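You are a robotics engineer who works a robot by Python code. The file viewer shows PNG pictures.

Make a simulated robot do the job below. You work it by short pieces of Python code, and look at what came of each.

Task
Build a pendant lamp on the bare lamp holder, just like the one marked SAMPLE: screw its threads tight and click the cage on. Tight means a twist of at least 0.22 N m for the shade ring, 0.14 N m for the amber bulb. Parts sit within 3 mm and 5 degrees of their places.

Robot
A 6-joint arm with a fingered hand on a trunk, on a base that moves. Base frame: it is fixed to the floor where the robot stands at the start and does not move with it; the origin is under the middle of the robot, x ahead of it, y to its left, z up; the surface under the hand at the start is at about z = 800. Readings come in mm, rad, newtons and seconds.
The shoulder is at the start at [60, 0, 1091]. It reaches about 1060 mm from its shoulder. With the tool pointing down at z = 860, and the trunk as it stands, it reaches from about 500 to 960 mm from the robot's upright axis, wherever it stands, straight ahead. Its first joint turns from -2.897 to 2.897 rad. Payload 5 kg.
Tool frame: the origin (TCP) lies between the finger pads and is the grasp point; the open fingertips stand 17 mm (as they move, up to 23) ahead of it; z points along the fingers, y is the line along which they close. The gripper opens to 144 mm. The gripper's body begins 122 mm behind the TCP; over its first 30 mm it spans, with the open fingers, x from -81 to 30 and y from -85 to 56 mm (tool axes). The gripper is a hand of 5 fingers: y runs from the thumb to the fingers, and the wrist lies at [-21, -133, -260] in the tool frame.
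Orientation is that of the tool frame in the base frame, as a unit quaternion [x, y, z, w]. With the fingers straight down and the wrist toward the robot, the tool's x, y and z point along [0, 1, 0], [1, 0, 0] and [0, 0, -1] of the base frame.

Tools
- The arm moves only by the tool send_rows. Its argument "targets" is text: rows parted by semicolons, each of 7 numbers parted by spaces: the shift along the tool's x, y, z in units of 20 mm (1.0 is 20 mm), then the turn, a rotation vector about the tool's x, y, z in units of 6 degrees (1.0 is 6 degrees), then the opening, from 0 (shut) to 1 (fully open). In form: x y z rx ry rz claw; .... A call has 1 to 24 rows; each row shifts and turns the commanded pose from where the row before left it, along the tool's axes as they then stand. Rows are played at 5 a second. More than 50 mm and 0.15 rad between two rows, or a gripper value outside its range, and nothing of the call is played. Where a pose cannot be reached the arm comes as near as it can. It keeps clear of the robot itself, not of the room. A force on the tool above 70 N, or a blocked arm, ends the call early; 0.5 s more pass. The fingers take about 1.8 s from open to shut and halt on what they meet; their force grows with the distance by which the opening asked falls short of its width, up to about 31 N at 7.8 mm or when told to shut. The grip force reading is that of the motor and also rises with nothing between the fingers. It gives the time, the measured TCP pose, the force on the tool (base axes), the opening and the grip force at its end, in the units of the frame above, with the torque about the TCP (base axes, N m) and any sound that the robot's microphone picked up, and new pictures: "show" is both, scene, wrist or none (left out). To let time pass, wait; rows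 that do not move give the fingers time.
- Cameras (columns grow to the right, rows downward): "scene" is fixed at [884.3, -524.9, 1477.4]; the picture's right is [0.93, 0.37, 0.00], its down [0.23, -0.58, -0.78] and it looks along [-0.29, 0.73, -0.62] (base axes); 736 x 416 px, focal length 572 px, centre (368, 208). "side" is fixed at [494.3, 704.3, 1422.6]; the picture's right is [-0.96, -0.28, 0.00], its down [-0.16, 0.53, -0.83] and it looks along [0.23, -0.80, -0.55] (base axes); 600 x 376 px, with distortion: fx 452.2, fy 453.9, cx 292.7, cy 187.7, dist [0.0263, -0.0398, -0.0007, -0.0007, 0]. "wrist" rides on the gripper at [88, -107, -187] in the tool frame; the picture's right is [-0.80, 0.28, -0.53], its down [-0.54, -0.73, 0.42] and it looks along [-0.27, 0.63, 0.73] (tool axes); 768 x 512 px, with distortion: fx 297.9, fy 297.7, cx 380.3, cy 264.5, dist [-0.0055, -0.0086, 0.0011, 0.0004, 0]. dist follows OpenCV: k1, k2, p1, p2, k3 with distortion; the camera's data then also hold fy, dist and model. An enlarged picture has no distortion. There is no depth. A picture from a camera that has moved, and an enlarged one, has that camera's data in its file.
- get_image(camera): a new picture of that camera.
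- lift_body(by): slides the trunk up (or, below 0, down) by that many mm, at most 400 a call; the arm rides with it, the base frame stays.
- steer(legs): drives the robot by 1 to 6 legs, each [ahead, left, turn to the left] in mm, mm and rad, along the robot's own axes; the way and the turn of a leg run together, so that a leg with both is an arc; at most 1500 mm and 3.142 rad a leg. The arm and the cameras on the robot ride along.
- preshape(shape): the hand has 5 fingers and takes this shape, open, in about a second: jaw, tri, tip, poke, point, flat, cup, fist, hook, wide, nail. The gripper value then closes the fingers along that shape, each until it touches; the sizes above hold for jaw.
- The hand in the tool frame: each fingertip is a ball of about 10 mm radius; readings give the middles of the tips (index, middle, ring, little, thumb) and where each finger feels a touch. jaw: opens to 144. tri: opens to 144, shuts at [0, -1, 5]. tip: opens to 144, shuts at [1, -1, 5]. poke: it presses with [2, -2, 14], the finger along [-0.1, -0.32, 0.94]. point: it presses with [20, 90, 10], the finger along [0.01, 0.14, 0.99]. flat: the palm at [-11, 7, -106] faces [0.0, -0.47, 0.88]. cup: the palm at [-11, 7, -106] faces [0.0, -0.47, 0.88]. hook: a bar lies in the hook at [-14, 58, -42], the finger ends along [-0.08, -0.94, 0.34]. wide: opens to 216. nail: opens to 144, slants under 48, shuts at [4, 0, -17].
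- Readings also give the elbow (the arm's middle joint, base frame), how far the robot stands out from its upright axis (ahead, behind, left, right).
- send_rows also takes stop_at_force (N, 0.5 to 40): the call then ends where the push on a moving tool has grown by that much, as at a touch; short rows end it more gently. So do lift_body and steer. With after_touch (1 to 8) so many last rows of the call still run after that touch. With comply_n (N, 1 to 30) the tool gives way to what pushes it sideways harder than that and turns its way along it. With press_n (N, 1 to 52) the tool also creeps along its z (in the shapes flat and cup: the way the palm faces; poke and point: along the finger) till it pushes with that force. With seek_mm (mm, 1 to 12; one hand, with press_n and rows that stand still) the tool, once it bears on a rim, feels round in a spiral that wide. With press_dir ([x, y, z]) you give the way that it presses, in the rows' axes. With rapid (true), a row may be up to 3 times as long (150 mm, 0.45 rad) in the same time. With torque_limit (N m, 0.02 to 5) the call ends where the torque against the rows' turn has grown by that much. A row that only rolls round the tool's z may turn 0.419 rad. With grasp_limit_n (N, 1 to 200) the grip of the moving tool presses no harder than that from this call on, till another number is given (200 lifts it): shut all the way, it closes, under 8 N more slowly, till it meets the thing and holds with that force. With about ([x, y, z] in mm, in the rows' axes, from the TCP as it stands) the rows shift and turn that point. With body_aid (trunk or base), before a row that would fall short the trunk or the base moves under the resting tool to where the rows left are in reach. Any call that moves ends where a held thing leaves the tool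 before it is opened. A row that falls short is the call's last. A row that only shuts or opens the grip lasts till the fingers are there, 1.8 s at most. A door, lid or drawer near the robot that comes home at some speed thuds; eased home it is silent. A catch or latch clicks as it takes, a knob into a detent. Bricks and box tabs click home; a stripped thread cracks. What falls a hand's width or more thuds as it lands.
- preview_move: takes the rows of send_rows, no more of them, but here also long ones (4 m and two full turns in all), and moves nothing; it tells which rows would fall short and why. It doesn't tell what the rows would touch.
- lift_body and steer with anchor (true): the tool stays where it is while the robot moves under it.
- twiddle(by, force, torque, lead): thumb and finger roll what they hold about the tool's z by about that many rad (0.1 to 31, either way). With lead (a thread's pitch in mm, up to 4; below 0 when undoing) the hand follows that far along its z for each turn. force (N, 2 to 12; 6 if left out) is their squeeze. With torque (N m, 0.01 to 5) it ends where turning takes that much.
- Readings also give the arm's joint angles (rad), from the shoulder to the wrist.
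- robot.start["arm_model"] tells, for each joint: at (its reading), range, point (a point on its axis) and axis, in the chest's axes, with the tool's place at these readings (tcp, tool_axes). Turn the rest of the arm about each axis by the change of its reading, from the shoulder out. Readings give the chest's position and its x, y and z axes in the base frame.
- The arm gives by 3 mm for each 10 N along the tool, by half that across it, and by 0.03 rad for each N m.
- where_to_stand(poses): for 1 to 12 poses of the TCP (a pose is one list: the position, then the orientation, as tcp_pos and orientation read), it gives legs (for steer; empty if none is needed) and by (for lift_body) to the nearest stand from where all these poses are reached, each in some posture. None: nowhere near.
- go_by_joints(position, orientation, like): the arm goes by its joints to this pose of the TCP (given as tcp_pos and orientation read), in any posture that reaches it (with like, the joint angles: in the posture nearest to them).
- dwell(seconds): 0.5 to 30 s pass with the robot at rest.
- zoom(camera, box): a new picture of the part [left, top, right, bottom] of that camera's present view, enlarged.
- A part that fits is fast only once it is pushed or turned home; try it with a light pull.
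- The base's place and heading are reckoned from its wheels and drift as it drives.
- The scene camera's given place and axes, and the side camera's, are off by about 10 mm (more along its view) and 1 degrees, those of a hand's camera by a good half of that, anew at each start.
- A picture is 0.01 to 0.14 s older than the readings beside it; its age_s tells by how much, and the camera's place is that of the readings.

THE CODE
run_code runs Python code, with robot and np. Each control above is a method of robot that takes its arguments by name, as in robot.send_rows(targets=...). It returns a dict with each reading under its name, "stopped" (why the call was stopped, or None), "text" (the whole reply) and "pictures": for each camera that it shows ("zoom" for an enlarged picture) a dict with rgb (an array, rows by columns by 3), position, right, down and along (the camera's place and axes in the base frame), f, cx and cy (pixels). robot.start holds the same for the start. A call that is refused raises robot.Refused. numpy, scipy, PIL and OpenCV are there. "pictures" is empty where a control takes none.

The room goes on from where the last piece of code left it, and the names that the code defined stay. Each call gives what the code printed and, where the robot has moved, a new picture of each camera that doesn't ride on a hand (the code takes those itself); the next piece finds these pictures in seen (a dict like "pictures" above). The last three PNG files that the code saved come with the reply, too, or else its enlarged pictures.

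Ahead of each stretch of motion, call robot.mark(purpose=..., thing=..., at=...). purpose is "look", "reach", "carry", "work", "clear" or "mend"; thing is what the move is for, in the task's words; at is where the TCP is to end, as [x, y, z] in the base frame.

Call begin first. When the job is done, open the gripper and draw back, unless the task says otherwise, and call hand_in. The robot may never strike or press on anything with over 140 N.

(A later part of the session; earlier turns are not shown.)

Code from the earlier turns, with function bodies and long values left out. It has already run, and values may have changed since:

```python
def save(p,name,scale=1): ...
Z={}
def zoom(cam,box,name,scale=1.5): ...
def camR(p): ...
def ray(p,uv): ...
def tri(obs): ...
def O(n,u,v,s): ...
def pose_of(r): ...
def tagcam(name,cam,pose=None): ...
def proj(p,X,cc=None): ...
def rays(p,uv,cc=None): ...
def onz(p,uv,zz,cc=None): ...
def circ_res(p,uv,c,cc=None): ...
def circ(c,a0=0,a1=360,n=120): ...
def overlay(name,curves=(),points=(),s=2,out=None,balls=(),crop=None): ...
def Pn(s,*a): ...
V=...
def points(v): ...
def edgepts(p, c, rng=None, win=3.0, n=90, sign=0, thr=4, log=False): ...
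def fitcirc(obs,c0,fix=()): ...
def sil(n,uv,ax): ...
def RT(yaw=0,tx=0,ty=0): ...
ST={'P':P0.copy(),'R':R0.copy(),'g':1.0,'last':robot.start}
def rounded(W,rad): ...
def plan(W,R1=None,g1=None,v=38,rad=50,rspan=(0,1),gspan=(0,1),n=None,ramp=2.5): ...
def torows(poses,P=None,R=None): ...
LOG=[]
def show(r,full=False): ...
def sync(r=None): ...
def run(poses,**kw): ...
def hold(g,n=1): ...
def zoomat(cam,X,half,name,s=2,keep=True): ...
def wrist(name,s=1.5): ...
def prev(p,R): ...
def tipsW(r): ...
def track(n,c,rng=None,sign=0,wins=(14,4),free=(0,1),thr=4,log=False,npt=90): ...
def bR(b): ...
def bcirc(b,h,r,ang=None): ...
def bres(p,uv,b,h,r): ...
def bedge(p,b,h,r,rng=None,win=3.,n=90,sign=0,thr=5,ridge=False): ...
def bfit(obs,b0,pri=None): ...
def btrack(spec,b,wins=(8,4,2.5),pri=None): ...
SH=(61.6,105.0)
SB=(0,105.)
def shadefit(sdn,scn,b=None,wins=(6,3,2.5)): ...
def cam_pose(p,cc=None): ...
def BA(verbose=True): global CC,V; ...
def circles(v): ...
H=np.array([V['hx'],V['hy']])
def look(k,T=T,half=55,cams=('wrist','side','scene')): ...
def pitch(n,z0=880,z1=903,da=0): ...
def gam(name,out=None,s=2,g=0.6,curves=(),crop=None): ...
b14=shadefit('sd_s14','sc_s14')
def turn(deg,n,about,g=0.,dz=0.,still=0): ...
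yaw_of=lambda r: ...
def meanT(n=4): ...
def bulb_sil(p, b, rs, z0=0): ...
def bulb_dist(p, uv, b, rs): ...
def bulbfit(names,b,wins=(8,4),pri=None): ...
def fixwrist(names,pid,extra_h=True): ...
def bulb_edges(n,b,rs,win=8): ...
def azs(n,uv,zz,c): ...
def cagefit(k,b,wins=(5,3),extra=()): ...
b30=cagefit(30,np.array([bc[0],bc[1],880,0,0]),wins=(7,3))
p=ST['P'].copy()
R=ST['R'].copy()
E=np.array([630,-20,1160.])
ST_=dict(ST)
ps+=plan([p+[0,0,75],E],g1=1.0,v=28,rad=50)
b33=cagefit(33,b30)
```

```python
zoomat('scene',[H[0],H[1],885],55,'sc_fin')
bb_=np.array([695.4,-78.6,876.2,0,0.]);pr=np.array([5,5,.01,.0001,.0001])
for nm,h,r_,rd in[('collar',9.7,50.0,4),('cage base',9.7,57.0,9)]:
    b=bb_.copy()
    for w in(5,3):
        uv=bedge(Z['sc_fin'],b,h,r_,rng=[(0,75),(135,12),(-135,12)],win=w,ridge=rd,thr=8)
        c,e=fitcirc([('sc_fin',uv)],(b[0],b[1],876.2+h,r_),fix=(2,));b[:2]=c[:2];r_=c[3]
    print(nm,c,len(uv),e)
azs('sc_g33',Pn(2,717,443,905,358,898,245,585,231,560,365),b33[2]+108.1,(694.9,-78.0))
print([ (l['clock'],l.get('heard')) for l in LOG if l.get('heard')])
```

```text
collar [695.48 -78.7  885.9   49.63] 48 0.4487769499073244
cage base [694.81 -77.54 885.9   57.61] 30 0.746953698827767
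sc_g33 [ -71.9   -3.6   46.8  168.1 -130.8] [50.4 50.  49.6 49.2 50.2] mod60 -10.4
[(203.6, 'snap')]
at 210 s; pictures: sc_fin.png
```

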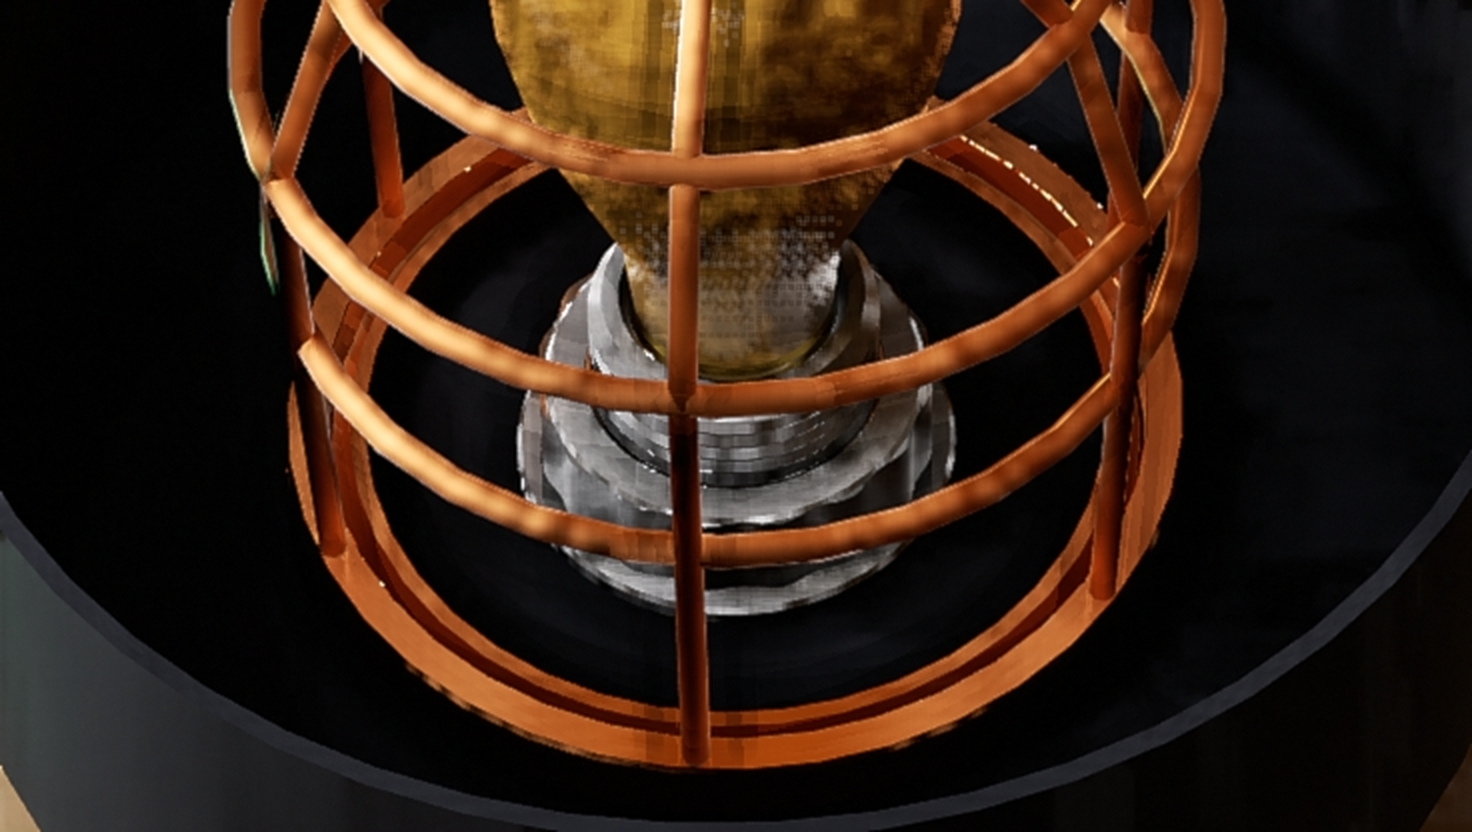

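Request:
hand_in()

```text
Handed in.
```

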